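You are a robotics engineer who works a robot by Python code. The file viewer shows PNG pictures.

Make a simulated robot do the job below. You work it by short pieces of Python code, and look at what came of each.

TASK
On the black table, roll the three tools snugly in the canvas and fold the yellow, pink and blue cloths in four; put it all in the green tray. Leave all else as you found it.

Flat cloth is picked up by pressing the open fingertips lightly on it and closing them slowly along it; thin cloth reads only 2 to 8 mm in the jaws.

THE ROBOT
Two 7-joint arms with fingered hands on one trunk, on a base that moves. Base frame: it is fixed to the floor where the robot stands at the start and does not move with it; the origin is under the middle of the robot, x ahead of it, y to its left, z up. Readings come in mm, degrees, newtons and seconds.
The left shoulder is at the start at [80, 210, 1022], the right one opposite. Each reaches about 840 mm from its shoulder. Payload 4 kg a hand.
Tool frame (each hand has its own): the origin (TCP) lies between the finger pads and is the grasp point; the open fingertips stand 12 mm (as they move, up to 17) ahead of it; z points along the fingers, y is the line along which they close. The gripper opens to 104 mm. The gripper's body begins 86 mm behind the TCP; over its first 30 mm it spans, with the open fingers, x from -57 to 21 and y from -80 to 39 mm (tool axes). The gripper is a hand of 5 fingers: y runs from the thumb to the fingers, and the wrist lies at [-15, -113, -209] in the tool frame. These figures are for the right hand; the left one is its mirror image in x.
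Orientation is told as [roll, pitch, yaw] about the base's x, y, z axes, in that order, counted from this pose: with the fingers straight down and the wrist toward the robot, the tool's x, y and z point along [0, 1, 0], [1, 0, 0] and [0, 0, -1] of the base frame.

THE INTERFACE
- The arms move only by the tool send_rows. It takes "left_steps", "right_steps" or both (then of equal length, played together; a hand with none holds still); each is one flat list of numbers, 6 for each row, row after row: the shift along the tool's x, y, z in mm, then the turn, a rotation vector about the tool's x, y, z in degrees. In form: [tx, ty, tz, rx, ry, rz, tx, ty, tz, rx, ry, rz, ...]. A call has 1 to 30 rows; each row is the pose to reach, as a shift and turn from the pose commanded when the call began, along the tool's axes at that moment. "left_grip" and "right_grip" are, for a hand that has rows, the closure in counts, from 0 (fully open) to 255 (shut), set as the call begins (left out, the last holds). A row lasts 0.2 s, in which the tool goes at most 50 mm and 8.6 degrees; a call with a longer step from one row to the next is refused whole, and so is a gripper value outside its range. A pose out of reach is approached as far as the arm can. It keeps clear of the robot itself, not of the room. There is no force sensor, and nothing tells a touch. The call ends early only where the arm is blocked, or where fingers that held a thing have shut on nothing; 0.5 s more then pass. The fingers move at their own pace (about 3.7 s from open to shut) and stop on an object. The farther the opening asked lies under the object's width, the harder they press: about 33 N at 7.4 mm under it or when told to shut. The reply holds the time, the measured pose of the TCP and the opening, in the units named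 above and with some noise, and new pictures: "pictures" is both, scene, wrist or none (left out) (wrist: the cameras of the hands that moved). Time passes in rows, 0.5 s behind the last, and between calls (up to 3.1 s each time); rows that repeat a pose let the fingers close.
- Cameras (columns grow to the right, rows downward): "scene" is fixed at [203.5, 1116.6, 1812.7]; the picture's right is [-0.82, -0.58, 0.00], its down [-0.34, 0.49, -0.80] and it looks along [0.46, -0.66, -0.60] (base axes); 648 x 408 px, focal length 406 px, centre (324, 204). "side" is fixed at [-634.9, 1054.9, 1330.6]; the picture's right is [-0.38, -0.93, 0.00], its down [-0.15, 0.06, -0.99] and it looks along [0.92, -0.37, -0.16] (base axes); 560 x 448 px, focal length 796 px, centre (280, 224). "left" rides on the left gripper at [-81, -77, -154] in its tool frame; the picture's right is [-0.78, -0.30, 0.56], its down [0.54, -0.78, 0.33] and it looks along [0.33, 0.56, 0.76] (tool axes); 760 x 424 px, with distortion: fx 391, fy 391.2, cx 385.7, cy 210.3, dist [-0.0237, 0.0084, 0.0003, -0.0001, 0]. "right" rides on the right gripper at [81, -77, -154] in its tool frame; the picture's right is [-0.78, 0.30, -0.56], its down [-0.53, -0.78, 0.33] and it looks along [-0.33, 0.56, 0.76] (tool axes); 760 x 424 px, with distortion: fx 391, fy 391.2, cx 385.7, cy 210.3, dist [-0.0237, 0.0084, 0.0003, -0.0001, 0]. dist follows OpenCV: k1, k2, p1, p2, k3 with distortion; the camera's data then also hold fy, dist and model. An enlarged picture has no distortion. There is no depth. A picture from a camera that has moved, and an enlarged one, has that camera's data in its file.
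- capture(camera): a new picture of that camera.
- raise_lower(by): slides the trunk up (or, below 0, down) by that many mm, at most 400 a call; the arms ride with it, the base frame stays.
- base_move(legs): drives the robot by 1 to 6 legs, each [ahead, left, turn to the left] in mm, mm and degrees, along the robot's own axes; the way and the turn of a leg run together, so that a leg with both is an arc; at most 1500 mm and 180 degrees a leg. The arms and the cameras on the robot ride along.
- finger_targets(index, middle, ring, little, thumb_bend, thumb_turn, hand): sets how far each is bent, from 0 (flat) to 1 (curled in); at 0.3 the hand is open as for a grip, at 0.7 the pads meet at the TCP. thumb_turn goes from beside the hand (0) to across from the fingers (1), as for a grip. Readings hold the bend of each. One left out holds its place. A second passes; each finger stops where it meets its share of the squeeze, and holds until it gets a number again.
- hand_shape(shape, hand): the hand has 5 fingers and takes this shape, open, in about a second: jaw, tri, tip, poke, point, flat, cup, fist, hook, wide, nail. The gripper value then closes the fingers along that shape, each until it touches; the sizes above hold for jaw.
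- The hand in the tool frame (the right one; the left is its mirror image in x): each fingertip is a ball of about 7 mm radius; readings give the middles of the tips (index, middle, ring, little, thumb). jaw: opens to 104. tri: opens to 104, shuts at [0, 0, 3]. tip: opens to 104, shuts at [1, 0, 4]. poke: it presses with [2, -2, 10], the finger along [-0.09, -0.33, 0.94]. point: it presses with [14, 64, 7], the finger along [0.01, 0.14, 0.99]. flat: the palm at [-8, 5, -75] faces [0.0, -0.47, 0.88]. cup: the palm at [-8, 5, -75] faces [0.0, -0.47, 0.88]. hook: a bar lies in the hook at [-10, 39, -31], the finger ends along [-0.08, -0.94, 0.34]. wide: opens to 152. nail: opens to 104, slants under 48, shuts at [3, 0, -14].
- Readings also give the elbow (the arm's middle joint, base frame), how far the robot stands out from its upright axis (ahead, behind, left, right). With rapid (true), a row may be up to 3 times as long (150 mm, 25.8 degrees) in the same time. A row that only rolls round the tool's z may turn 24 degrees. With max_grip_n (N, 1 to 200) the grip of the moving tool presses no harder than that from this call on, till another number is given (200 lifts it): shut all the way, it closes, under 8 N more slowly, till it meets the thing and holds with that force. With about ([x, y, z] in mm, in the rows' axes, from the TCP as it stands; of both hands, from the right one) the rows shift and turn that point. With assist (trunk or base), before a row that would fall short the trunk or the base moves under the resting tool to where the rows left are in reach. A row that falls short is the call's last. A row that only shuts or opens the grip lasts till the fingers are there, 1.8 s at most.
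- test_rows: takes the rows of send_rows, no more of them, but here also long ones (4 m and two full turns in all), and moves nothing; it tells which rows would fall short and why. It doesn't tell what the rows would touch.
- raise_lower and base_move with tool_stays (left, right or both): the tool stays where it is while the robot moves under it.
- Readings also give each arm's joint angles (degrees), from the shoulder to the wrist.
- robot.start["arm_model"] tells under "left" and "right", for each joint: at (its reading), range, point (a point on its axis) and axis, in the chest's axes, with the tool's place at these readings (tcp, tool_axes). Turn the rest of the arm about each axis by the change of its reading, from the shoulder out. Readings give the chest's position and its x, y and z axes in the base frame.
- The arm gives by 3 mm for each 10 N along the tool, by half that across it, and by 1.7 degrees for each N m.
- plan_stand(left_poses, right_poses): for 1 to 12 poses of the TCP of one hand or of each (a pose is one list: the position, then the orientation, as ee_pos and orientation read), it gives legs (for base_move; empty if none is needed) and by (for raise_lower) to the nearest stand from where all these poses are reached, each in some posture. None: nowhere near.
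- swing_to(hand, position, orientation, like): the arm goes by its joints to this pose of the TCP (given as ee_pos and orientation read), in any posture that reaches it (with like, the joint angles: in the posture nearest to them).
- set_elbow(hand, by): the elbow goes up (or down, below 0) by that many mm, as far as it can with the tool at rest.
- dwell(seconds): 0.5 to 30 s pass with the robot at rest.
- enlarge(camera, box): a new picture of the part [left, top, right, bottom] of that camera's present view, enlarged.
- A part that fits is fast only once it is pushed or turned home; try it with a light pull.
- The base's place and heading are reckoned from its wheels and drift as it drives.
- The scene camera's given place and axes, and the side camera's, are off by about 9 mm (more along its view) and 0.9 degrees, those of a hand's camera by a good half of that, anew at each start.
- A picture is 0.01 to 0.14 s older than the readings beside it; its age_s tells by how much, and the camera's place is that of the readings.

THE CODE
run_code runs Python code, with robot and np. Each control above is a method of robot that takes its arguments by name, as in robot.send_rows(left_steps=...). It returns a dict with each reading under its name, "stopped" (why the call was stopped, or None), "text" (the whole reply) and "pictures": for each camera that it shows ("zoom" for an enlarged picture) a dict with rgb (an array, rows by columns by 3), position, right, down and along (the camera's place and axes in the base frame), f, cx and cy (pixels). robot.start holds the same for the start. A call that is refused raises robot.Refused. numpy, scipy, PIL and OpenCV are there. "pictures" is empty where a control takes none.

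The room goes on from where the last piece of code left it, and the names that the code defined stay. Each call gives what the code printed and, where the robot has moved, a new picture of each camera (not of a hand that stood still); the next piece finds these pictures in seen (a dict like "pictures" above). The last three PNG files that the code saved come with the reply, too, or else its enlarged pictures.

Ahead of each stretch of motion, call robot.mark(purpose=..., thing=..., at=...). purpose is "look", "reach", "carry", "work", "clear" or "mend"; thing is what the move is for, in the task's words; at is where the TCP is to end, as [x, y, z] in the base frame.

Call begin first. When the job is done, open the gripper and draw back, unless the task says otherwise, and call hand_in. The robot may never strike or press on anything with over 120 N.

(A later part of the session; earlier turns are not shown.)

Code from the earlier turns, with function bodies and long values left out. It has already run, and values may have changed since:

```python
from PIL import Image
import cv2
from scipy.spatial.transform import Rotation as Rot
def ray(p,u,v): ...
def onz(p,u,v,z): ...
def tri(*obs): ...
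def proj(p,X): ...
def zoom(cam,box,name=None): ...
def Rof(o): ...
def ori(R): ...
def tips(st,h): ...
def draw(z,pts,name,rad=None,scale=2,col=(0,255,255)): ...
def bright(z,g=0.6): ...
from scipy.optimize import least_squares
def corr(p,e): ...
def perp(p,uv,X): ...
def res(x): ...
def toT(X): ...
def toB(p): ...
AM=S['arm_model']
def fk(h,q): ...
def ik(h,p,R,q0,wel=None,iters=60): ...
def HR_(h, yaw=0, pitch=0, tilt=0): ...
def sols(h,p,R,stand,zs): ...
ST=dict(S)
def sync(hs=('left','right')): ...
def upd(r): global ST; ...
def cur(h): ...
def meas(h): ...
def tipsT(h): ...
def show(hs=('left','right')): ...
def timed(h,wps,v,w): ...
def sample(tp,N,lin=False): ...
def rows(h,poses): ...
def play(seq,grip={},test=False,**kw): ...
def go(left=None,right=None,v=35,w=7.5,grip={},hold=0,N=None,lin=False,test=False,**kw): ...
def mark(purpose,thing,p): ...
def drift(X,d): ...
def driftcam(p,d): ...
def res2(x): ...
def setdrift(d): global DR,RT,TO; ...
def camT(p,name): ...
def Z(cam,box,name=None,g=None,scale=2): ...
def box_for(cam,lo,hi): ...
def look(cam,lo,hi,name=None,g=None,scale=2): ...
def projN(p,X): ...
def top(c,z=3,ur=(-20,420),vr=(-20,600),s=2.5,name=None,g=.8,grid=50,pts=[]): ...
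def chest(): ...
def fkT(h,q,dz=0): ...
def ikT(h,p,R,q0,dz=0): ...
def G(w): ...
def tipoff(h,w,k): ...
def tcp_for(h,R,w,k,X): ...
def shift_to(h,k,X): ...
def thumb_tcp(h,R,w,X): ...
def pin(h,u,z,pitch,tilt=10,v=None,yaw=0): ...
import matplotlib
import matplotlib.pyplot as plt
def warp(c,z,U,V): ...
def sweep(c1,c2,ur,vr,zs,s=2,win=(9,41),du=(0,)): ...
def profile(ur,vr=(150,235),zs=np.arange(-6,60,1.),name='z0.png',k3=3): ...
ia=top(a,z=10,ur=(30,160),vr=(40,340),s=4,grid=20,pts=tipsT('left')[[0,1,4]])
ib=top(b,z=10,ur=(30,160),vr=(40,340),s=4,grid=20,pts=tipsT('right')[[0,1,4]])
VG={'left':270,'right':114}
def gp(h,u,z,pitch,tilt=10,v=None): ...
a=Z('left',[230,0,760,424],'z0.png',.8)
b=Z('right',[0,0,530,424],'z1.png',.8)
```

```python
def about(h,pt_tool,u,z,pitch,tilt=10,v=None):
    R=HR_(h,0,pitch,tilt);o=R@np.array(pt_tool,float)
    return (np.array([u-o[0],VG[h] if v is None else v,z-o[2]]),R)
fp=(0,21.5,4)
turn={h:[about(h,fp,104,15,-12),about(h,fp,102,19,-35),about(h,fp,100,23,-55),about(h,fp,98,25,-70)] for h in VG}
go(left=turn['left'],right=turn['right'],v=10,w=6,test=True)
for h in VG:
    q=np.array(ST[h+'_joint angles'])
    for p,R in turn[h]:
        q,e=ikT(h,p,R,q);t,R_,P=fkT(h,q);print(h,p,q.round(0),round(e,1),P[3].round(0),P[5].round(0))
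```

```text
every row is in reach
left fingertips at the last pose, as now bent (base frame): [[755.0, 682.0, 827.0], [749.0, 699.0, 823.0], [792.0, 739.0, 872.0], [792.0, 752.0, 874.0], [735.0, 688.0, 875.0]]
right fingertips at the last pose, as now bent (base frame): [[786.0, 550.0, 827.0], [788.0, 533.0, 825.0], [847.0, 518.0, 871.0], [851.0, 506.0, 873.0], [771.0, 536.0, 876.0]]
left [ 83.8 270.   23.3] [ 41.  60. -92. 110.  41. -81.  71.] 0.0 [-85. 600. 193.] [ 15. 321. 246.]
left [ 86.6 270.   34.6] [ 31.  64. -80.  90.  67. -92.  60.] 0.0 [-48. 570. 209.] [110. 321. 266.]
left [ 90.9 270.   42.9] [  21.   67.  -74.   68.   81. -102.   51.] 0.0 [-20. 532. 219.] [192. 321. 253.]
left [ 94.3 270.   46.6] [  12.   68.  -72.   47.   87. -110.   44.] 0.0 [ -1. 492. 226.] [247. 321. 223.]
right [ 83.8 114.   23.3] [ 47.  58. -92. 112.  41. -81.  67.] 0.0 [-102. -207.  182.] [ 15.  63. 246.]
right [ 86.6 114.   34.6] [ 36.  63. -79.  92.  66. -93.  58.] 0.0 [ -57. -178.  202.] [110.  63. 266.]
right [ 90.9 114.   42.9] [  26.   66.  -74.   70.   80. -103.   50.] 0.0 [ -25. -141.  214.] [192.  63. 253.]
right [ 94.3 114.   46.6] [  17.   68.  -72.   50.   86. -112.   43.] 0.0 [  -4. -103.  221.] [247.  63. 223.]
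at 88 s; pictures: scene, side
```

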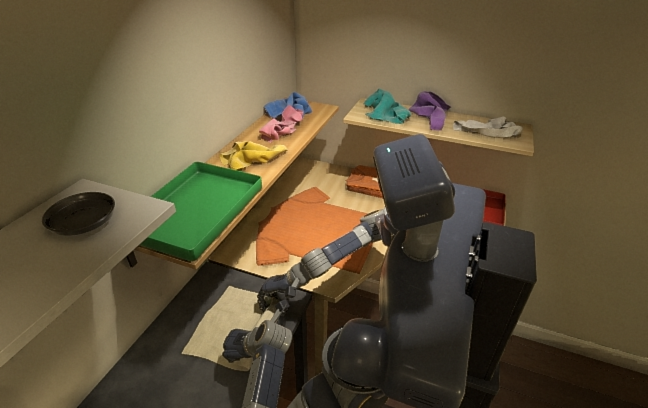

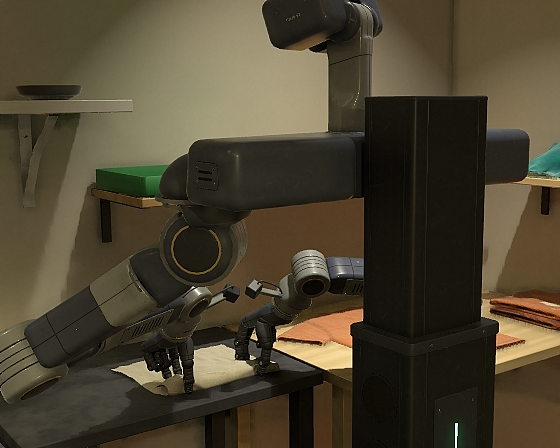

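```python
turn={h:[about(h,fp,104,14,-12),about(h,fp,101,16.5,-35),about(h,fp,97,19.5,-55),about(h,fp,93,23,-72)] for h in VG}
mark('work','canvas roll',turn['left'][-1][0])
go(left=turn['left'],right=turn['right'],v=10,w=6)
show();print(tipsT('left')[[0,1,4]],tipsT('right')[[0,1,4]])
a=Z('left',[230,0,760,424],'z0.png',.8)
c=look('scene',(40,50,0),(140,330,70),'z1.png')
c=look('side',(40,50,0),(130,330,70),'z2.png')
```

```text
left t 91.2 pos [ 90.4 270.1  45.6] err [0.3 0.1 0.9] rot err [-0.2  0.3 -0. ] open 26.8 elbow [  0. 494. 229.] q [  12.   69.  -74.   46.   90. -111.   44.]
right t 91.2 pos [ 90.2 114.3  45.5] err [0.1 0.3 0.8] rot err [0.1 0.  0. ] open 21.2 elbow [  -2. -108.  231.] q [  18.   69.  -77.   50.   92. -110.   43.]
[[ 92.9 262.3  34.9]
 [ 91.8 277.3  21.9]
 [ 80.5 269.7  68. ]] [[ 92.3 121.4  39.3]
 [ 89.6 108.1  21.2]
 [ 79.3 113.4  67.9]]
at 92 s; pictures: scene, right, left, side, z0.png, z1.png, z2.png
```

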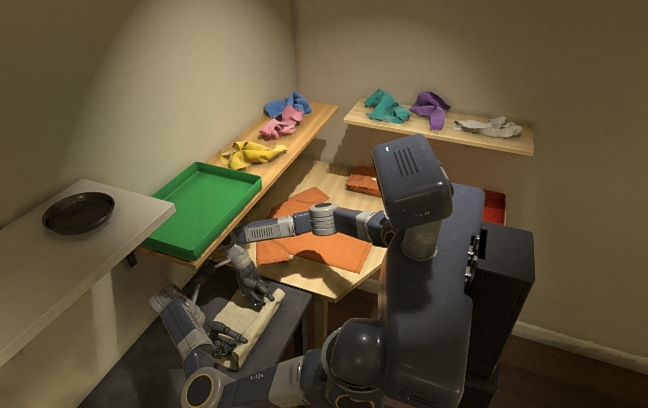

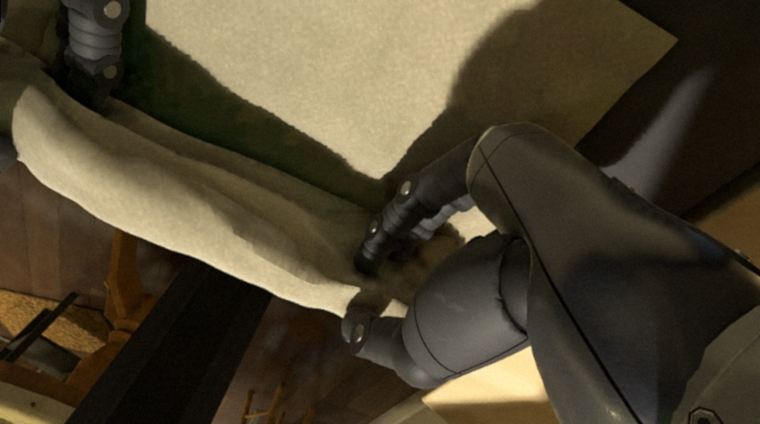

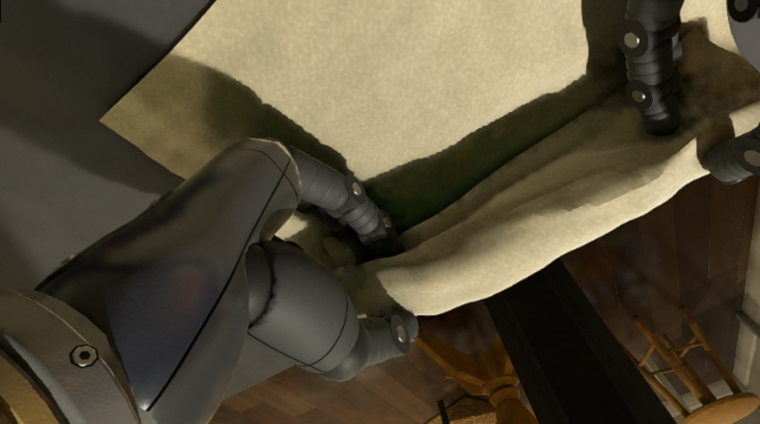

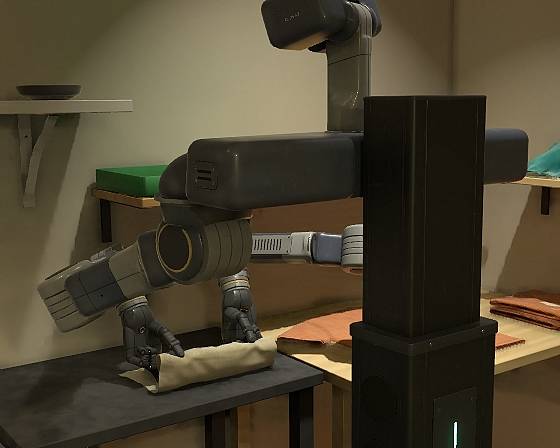

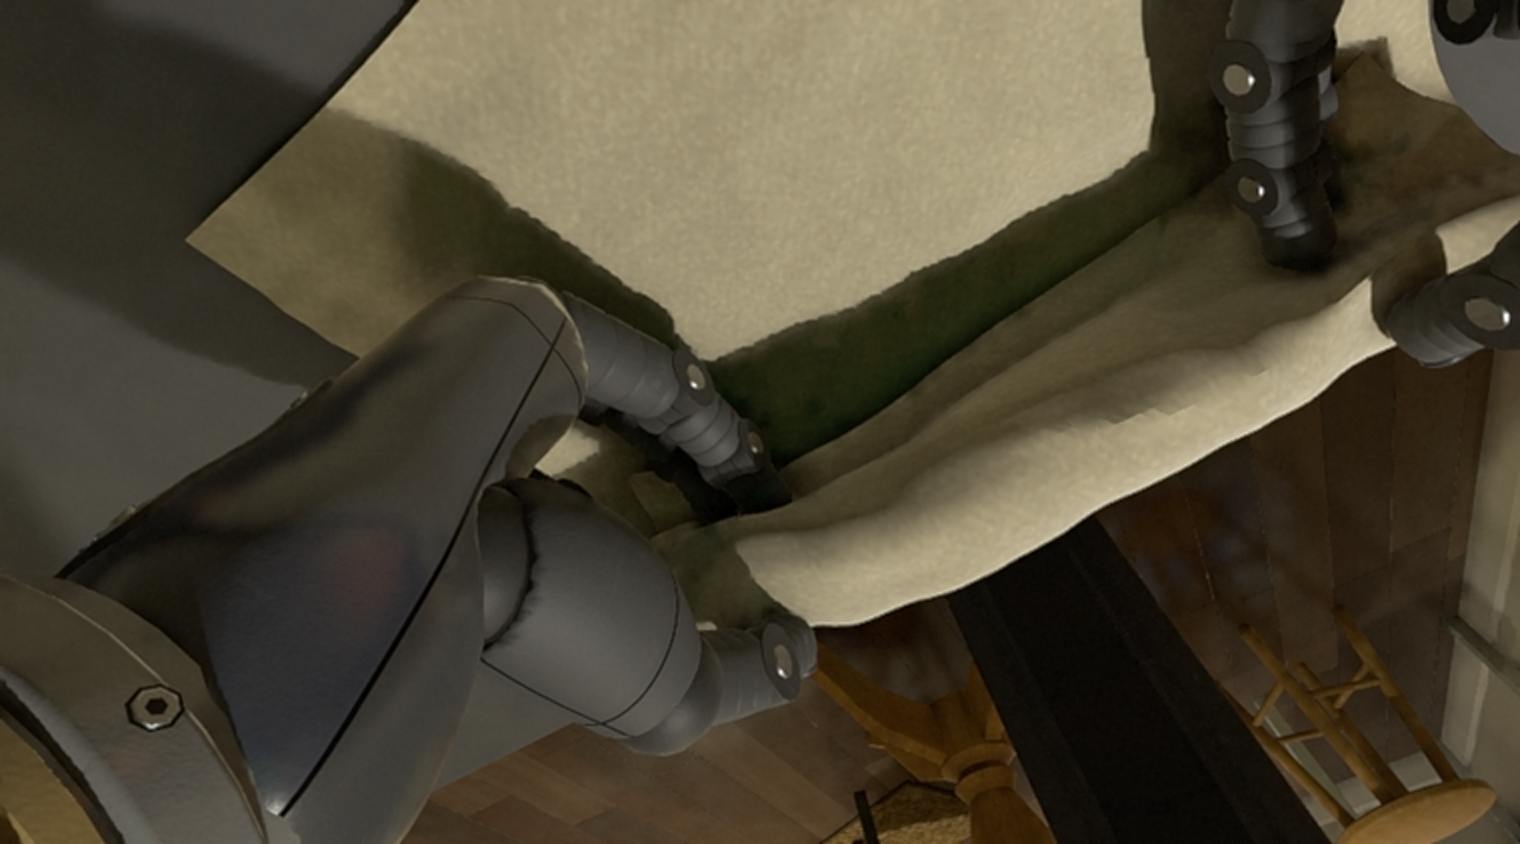

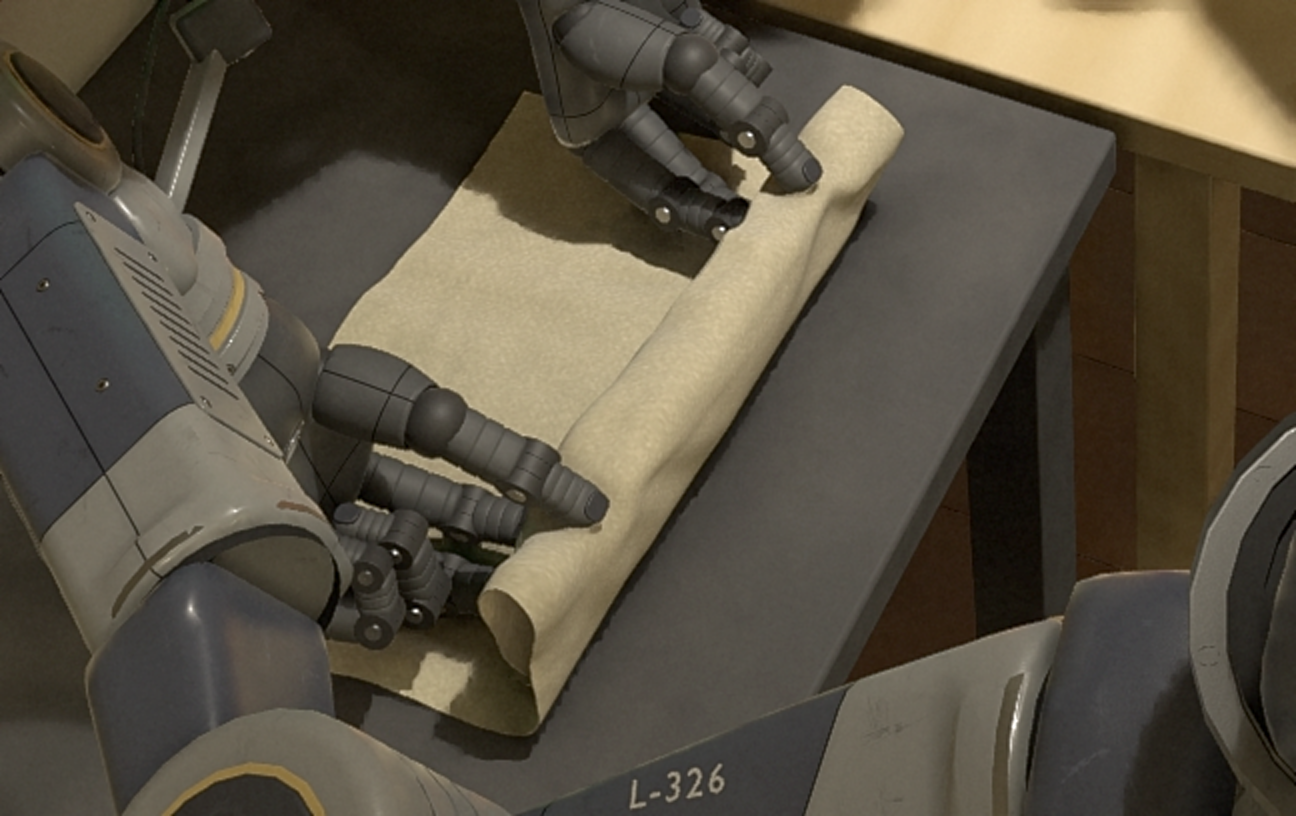

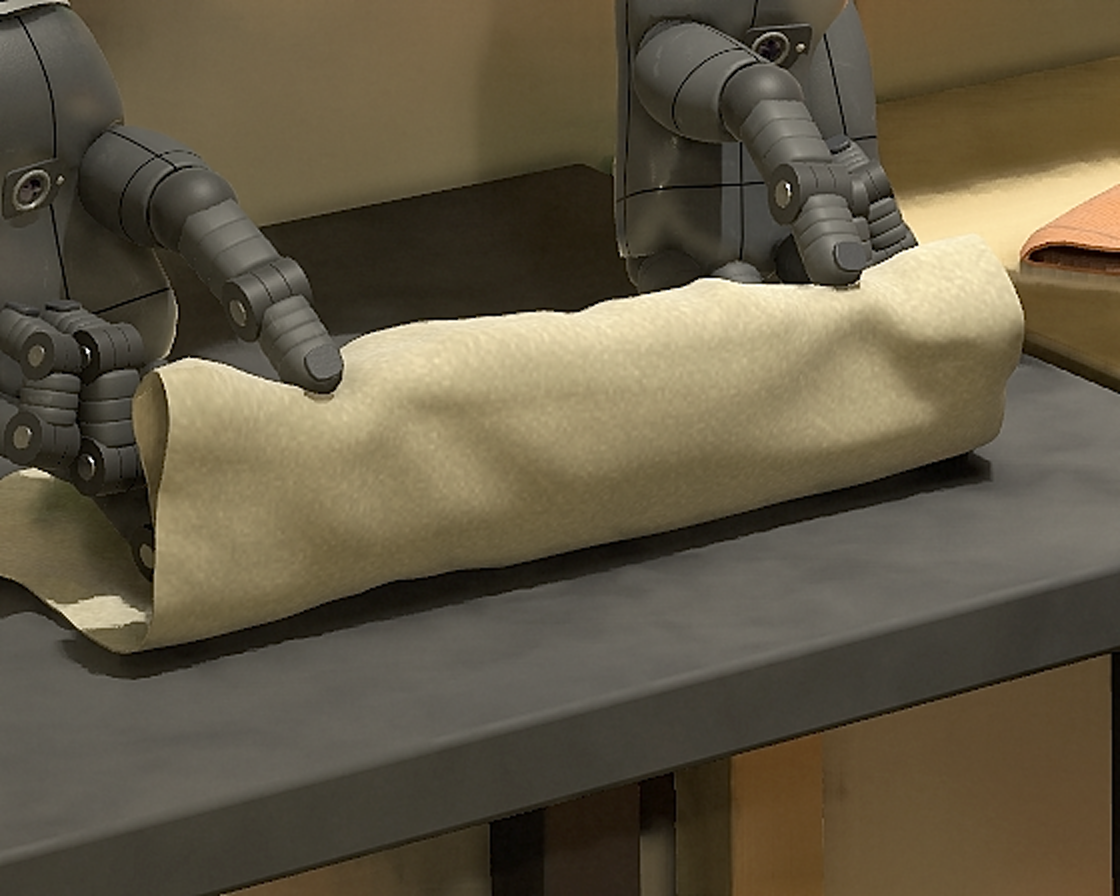

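```python
def swivel_scan(h,p,R,dz=0,q3s=range(-146,-39,15),x0=None):
    c,Rc=chest();pc=Rc.T@(np.array(p)-c-[0,0,dz]);Rr=Rc.T@R;lo,hi=np.array(AM[h]['range']).T;out=[]
    x0=np.delete(np.array(ST[h+'_joint angles']),2) if x0 is None else x0
    for q3 in q3s:
        def f(x):
            t,Rq,P,A=fk(h,np.insert(x,2,q3));return np.r_[t-pc,200*Rot.from_matrix(Rq@Rr.T).as_rotvec()]
        s=least_squares(f,x0,max_nfev=60)
        if np.linalg.norm(s.fun)<1:
            q=np.insert(s.x,2,q3);t,R_,P=fkT(h,q,dz);out.append((q,min((q-lo).min(),(hi-q).min()),P[3],P[5]))
    return out
for u,pitch,dz in [(60,-90,0),(45,-100,0),(45,-100,60),(25,-110,40)]:
    print('u',u,'pitch',pitch,'dz',dz)
    for q,m,e,w in swivel_scan('right',(u,114,58),HR_('right',0,pitch,10),dz): print('  ',q.round(0),round(m),e.round(0),w.round(0))
a=look('left',(70,150,0),(110,235,70));b=look('right',(70,150,0),(110,235,70))
Image.fromarray(np.vstack([bright(a,.5)['rgb'],bright(b,.5)['rgb']])).save('z0.png')
c=look('scene',(50,280,0),(130,330,70),'z1.png',.55)
```

```text
u 60 pitch -90 dz 0
   [   4.   87. -146.   37.  163. -105.   26.] 1 [ 39. -36. 345.] [264.  63. 172.]
   [   7.   84. -131.   37.  149. -107.   31.] 8 [ 35. -59. 324.] [264.  63. 172.]
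   [  10.   80. -116.   37.  135. -110.   36.] 5 [ 28. -76. 297.] [264.  63. 172.]
   [  12.   75. -101.   37.  121. -114.   39.] 1 [ 20. -85. 267.] [264.  63. 172.]
   [  12.   70.  -86.   37.  107. -119.   41.] -4 [ 10. -85. 237.] [264.  63. 172.]
   [  11.   65.  -71.   37.   93. -124.   42.] -9 [  0. -77. 209.] [264.  63. 172.]
   [   9.   61.  -56.   37.   79. -128.   42.] -13 [-10. -62. 186.] [264.  63. 172.]
   [   5.   58.  -41.   37.   65. -133.   40.] -18 [-18. -42. 168.] [264.  63. 172.]
u 45 pitch -100 dz 0
   [   2.   81. -146.   30.  165. -115.   27.] -1 [ 38. -25. 310.] [265.  63. 134.]
   [   5.   78. -131.   30.  152. -116.   31.] -1 [ 33. -45. 293.] [265.  63. 134.]
   [   7.   75. -116.   30.  138. -119.   35.] -4 [ 27. -59. 271.] [265.  63. 134.]
   [   8.   71. -101.   30.  124. -122.   38.] -7 [ 18. -67. 247.] [265.  63. 134.]
   [   9.   67.  -86.   30.  110. -125.   40.] -10 [  9. -67. 223.] [265.  63. 134.]
   [   8.   63.  -71.   30.   96. -129.   41.] -14 [ -1. -61. 200.] [265.  63. 134.]
   [   6.   60.  -56.   30.   82. -133.   41.] -18 [-10. -49. 181.] [265.  63. 134.]
   [   3.   57.  -41.   30.   67. -136.   40.] -21 [-18. -33. 166.] [265.  63. 134.]
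u 45 pitch -100 dz 60
   [  -4.   67. -146.   10.  163. -119.   22.] -4 [ 22.   3. 301.] [265.  63. 134.]
   [  -3.   66. -131.   10.  149. -120.   23.] -5 [ 20.  -6. 294.] [265.  63. 134.]
   [  -2.   65. -116.   10.  134. -120.   24.] -5 [ 16. -13. 285.] [265.  63. 134.]
   [  -2.   64. -101.   10.  119. -121.   25.] -6 [ 11. -17. 274.] [265.  63. 134.]
   [  -2.   63.  -86.   10.  104. -123.   26.] -8 [  6. -18. 264.] [265.  63. 134.]
   [  -2.   62.  -71.   10.   90. -124.   26.] -9 [  0. -16. 253.] [265.  63. 134.]
   [  -3.   61.  -56.   10.   75. -125.   26.] -10 [ -5. -11. 244.] [265.  63. 134.]
   [  -4.   60.  -41.   10.   60. -126.   25.] -11 [-10.  -3. 237.] [265.  63. 134.]
u 25 pitch -110 dz 40
   [  -4.   65. -146.    9.  166. -127.   24.] -12 [ 18.   4. 270.] [255.  63.  95.]
   [  -3.   64. -131.    9.  152. -127.   26.] -12 [ 15.  -5. 263.] [255.  63.  95.]
   [  -2.   63. -116.    9.  137. -128.   27.] -13 [ 11. -12. 254.] [255.  63.  95.]
   [  -2.   62. -101.    9.  123. -129.   28.] -14 [  6. -16. 244.] [255.  63.  95.]
   [  -2.   61.  -86.    9.  108. -130.   29.] -15 [  1. -17. 234.] [255.  63.  95.]
   [  -2.   60.  -71.    9.   93. -131.   29.] -16 [ -5. -15. 224.] [255.  63.  95.]
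   [  -3.   59.  -56.    9.   79. -132.   29.] -17 [-11. -10. 215.] [255.  63.  95.]
   [  -4.   58.  -41.    9.   64. -134.   28.] -19 [-16.  -3. 208.] [255.  63.  95.]
at 96 s; pictures: z0.png, z1.png
```

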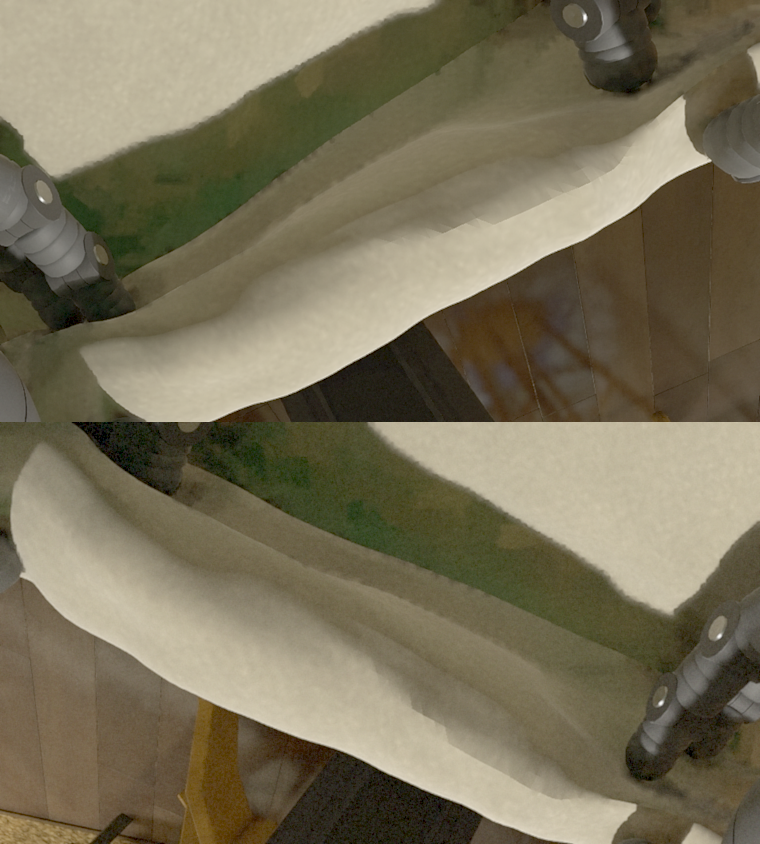

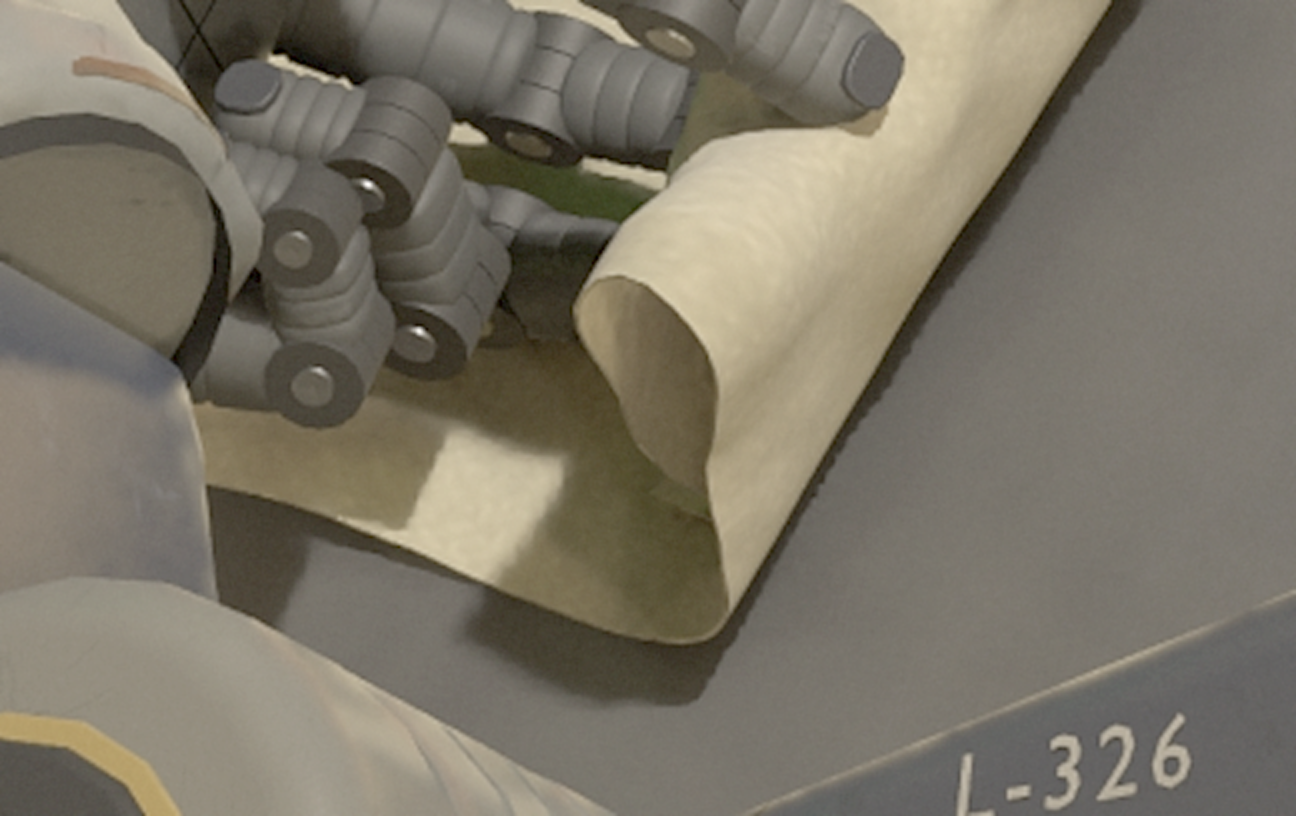

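```python
def avgshot(cam,box,n=4):
    zs=[Z(cam,box) for i in range(n)];z=dict(zs[0]);z['rgb']=np.mean([q['rgb'] for q in zs],0).round().astype(np.uint8);return z
def cross(a,b,ur,zr,vr,name=None,sc=7,k3=2,off=np.arange(-2,2.1,.5)):
    # matching score on the u-z section, correlated along v only
    G_=[np.log(cv2.cvtColor(c['rgb'],cv2.COLOR_RGB2GRAY).astype(np.float32)+8) for c in(a,b)]
    G_=[cv2.GaussianBlur(g,(0,0),1.)-cv2.GaussianBlur(g,(0,0),7) for g in G_]
    U,Zz,V=np.meshgrid(np.arange(ur[0],ur[1],.5),np.arange(zr[1],zr[0],-.5),np.arange(vr[0],vr[1],.5),indexing='ij')
    def smp(c,g,d):
        x,y=projN(c,np.stack([U,V,Zz],-1)+d);sh=x.shape
        return cv2.remap(g,(x-.5).reshape(-1,sh[2]).astype(np.float32)[:32000],(y-.5).reshape(-1,sh[2]).astype(np.float32)[:32000],cv2.INTER_LINEAR).reshape(sh)
    n=np.cross(a['position']-np.array([np.mean(ur),np.mean(vr),np.mean(zr)]),[0,1,0]);n/=np.linalg.norm(n)
    A=smp(a,G_[0],0);best=None
    for d in off:
        B=smp(b,G_[1],n*d);Ms=[]
        for k in range(k3):
            s=slice(k*A.shape[2]//k3,(k+1)*A.shape[2]//k3);A1=A[:,:,s]-A[:,:,s].mean(2,keepdims=True);B1=B[:,:,s]-B[:,:,s].mean(2,keepdims=True)
            Ms.append(cv2.GaussianBlur(((A1*B1).sum(2)/np.sqrt((A1**2).sum(2)*(B1**2).sum(2)+1e-9)).T.astype(np.float32),(0,0),1.5))
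        M=np.hstack(Ms);s_=np.mean(np.clip(M,0,1)**4)
        if best is None or s_>best[0]: best=(s_,d,Ms)
    out=[]
    for M in best[2]:
        im=cv2.applyColorMap((255*np.clip(M/best[2][0].max(),0,1)**2).astype(np.uint8),cv2.COLORMAP_VIRIDIS)[:,:,::-1];im=cv2.resize(im,None,fx=sc/2,fy=sc/2).copy()
        for u in range(int(np.ceil(ur[0]/10))*10,int(ur[1]),10):
            x=int((u-ur[0])*sc);cv2.line(im,(x,0),(x,im.shape[0]),(120,120,120),1);cv2.putText(im,str(u),(x+2,12),0,.4,(255,255,255),1)
        for z in range(int(np.ceil(zr[0]/10))*10,int(zr[1]),10):
            y=int((zr[1]-z)*sc);cv2.line(im,(0,y),(im.shape[1],y),(120,120,120),1);cv2.putText(im,str(z),(2,y-2),0,.4,(255,255,255),1)
        out.append(im)
    print('offset',best[1]);Image.fromarray(np.hstack(out)).save(name)
cross(a,b,(50,135),(-10,75),(150,235),'z0.png')
```

```text
offset 0.5
at 96 s; pictures: z0.png
```

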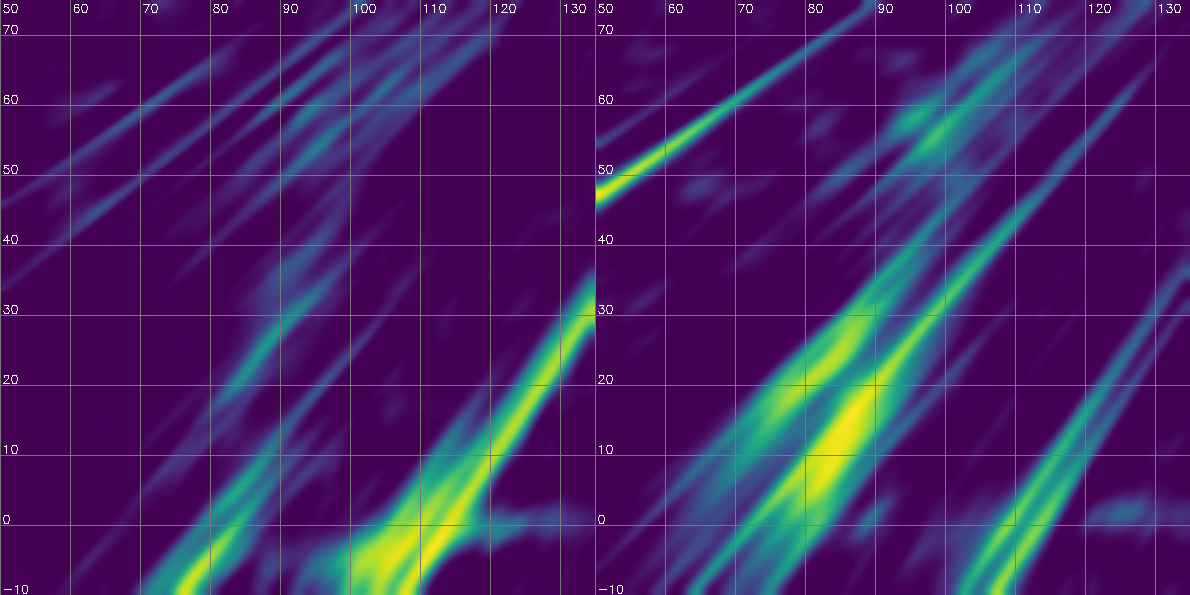

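```python
for h in('left','right'): upd(robot.set_elbow(hand=h,by=115))
show()
turn={h:[about(h,fp,82,27,-81),about(h,fp,70,32,-90)] for h in VG}
go(left=turn['left'],right=turn['right'],v=8,w=5,test=True)
```

```text
left t 102.5 pos [ 91.  270.5  44.7] err [0.9 0.5 0. ] rot err [-0.2  0.1 -0. ] open 26.4 elbow [ 26. 481. 346.] q [   9.   89. -123.   46.  138.  -92.   36.]
right t 102.5 pos [ 90.8 114.8  45.3] err [0.7 0.8 0.6] rot err [ 0.2 -0.2  0. ] open 20.4 elbow [ 24. -98. 345.] q [  15.   88. -120.   50.  134.  -92.   36.]
every row is in reach
left fingertips at the last pose, as now bent (base frame): [[729.0, 679.0, 843.0], [720.0, 692.0, 831.0], [778.0, 736.0, 858.0], [777.0, 748.0, 860.0], [725.0, 686.0, 879.0]]
right fingertips at the last pose, as now bent (base frame): [[762.0, 542.0, 848.0], [758.0, 526.0, 831.0], [832.0, 513.0, 858.0], [837.0, 503.0, 859.0], [761.0, 534.0, 878.0]]
at 103 s; pictures: scene, side
```

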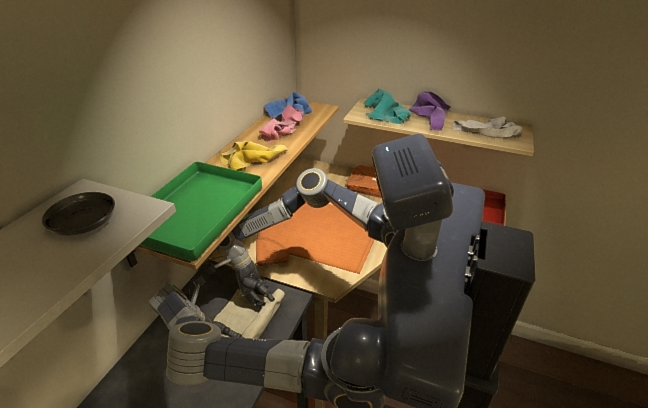

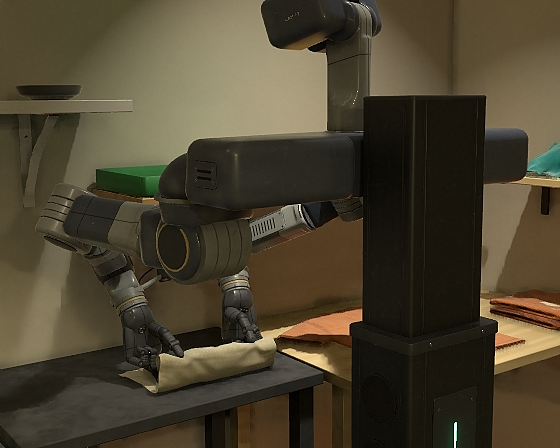

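```python
mark('work','canvas roll',turn['left'][-1][0])
go(left=turn['left'],right=turn['right'],v=8,w=5)
show();print(tipsT('left')[[0,1,4]],tipsT('right')[[0,1,4]])
a=Z('left',[230,0,760,424],'z0.png',.6)
c=look('scene',(30,50,0),(120,330,80),'z1.png',.7)
c=look('side',(30,50,0),(110,330,80),'z2.png')
```

```text
left t 103.8 pos [ 76.  270.4  54.6] err [2.1 0.4 1.1] rot err [ 0.1 -0.5 -0. ] open 25.4 elbow [ 28. 444. 293.] q [   2.   79. -118.   26.  138. -113.   32.]
right t 103.8 pos [ 75.1 114.5  53.9] err [1.2 0.5 0.4] rot err [ 0.  -0.5 -0.1] open 19.4 elbow [ 30. -58. 300.] q [   7.   80. -120.   31.  139. -111.   32.]
[[ 75.6 262.4  44.1]
 [ 68.6 277.   32.1]
 [ 73.1 269.9  79. ]] [[ 74.4 121.6  49.2]
 [ 66.3 107.2  30.3]
 [ 72.  115.3  78.2]]
at 104 s; pictures: scene, right, left, side, z0.png, z1.png, z2.png
```

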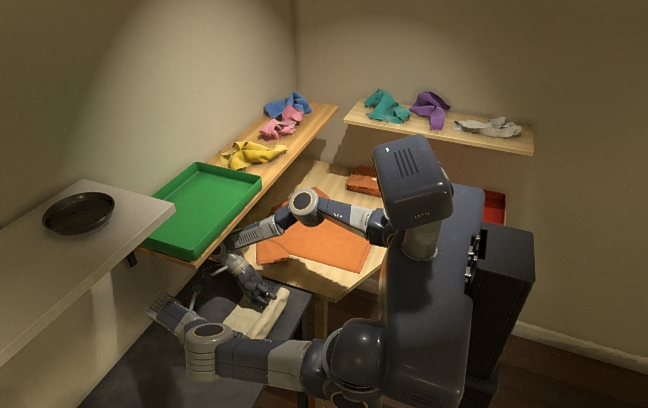

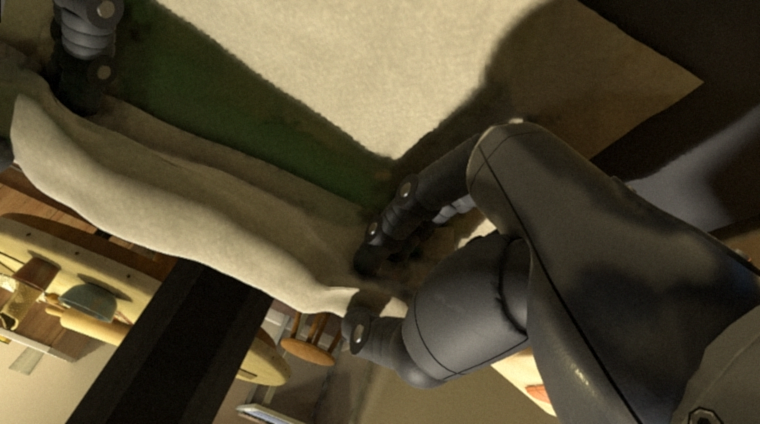

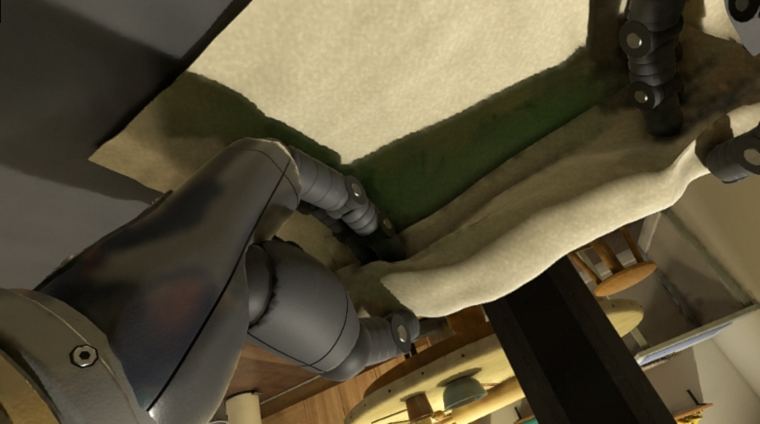

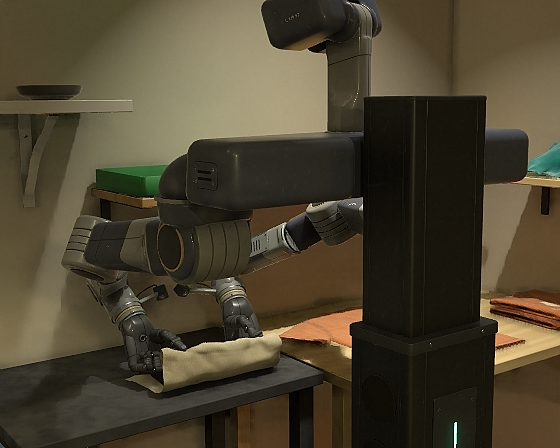

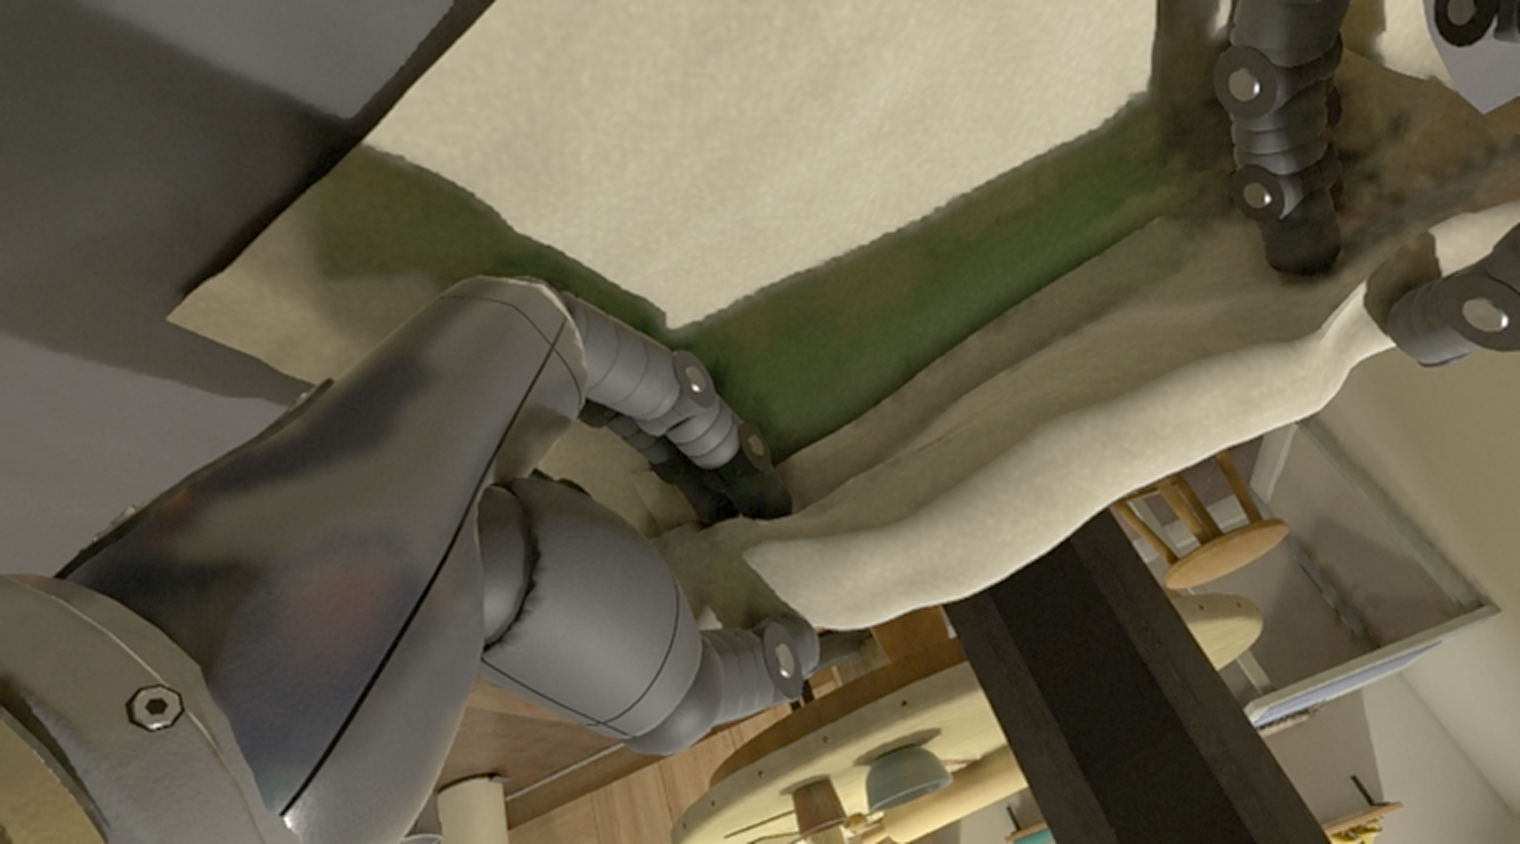

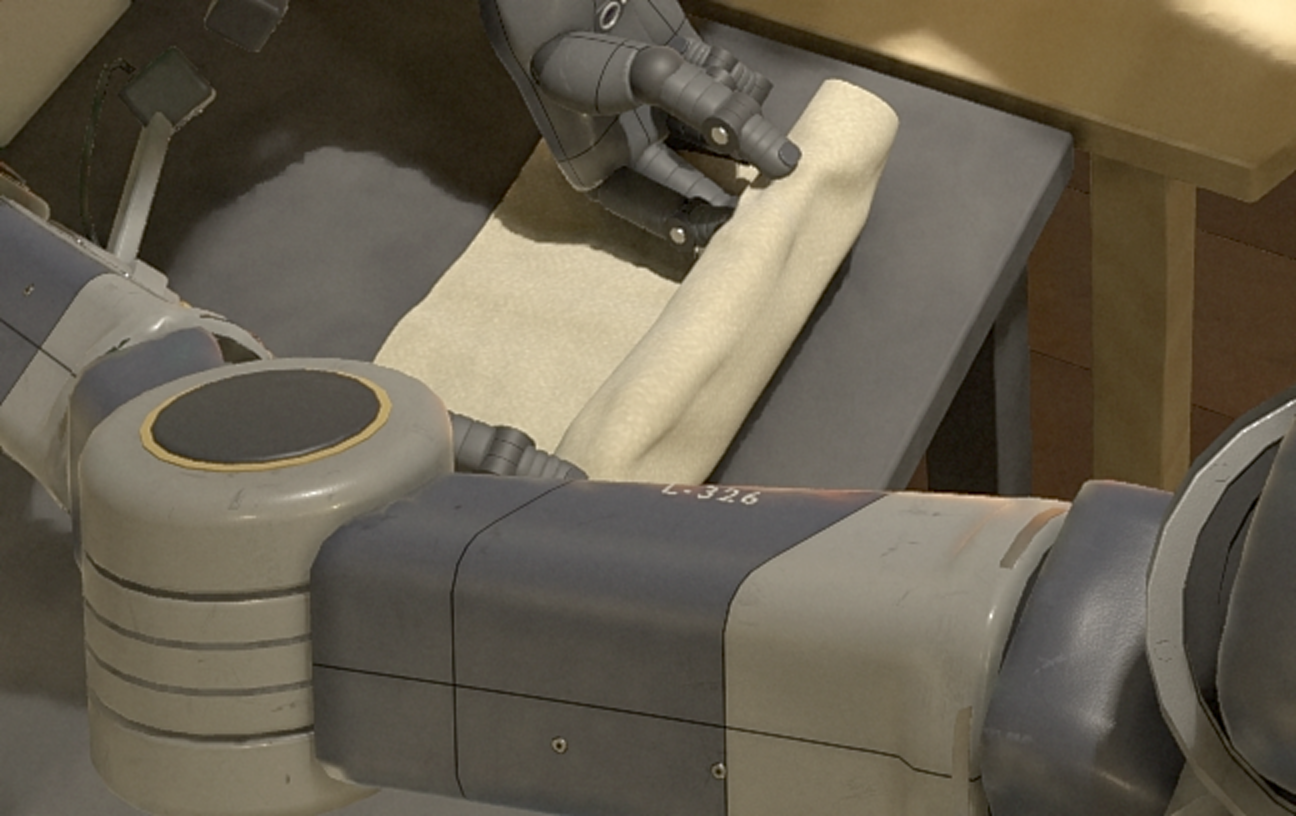

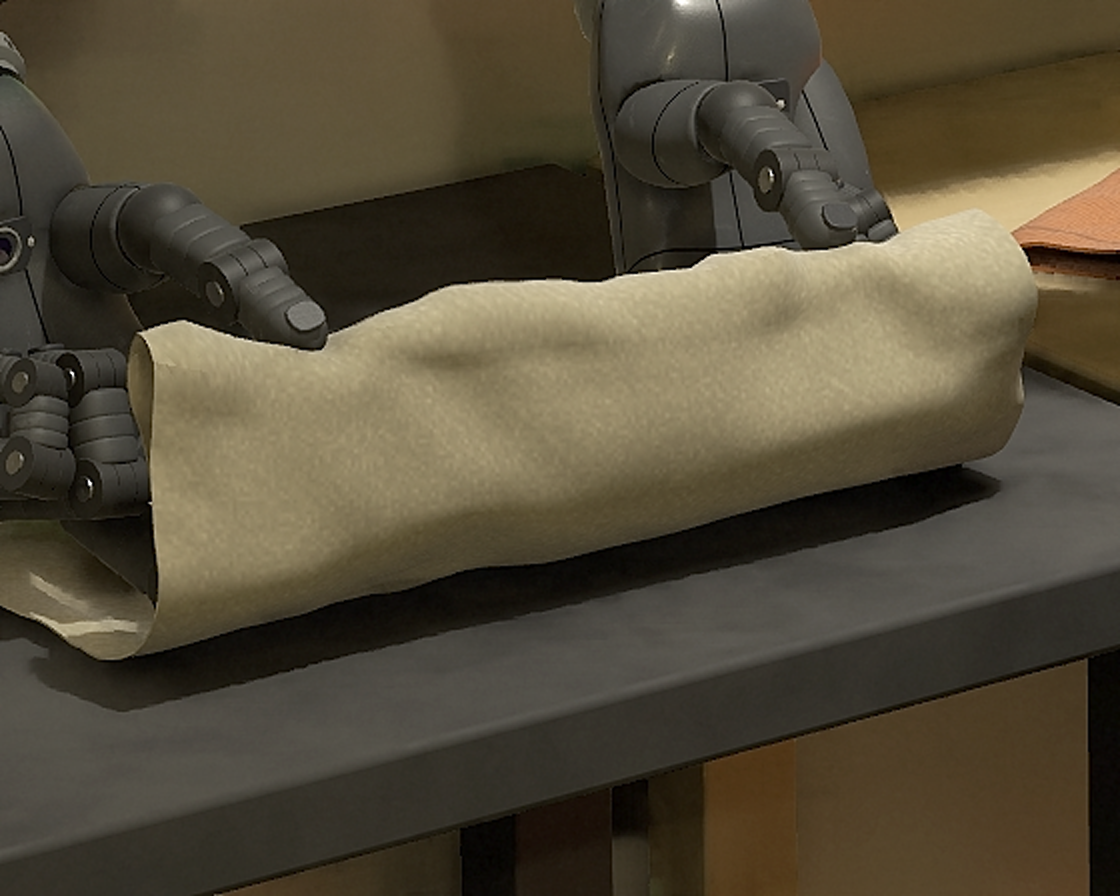

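```python
go(left=[(cur('left')[0]+[0,0,5],)],right=[(cur('right')[0]+[0,0,5],)],N=3,hold=2,grip={'left':G(42),'right':G(42)})
show();print(tipsT('left')[[0,1,4]],tipsT('right')[[0,1,4]])
a=Z('left',[230,0,760,424],'z0.png',.6)
c=look('scene',(30,50,0),(120,330,80),'z1.png',.7)
c=look('side',(30,50,0),(110,330,80),'z2.png')
```

```text
left t 105.5 pos [ 73.9 270.2  60.6] err [-0.   0.2  2.1] rot err [-0.1  0.1 -0.1] open 42.4 elbow [ 28. 444. 294.] q [   2.   79. -118.   26.  139. -114.   33.]
right t 105.5 pos [ 72.8 114.9  60.5] err [-1.1  0.9  2. ] rot err [-0.1 -0.2 -0. ] open 43.6 elbow [ 31. -60. 303.] q [   7.   81. -120.   32.  139. -112.   33.]
[[ 71.5 261.2  31.9]
 [ 68.9 279.1  31.5]
 [ 70.4 269.3  89.9]] [[ 70.2 124.5  31.4]
 [ 67.5 106.5  32.4]
 [ 69.6 116.1  90. ]]
at 105 s; pictures: scene, right, left, side, z0.png, z1.png, z2.png
```

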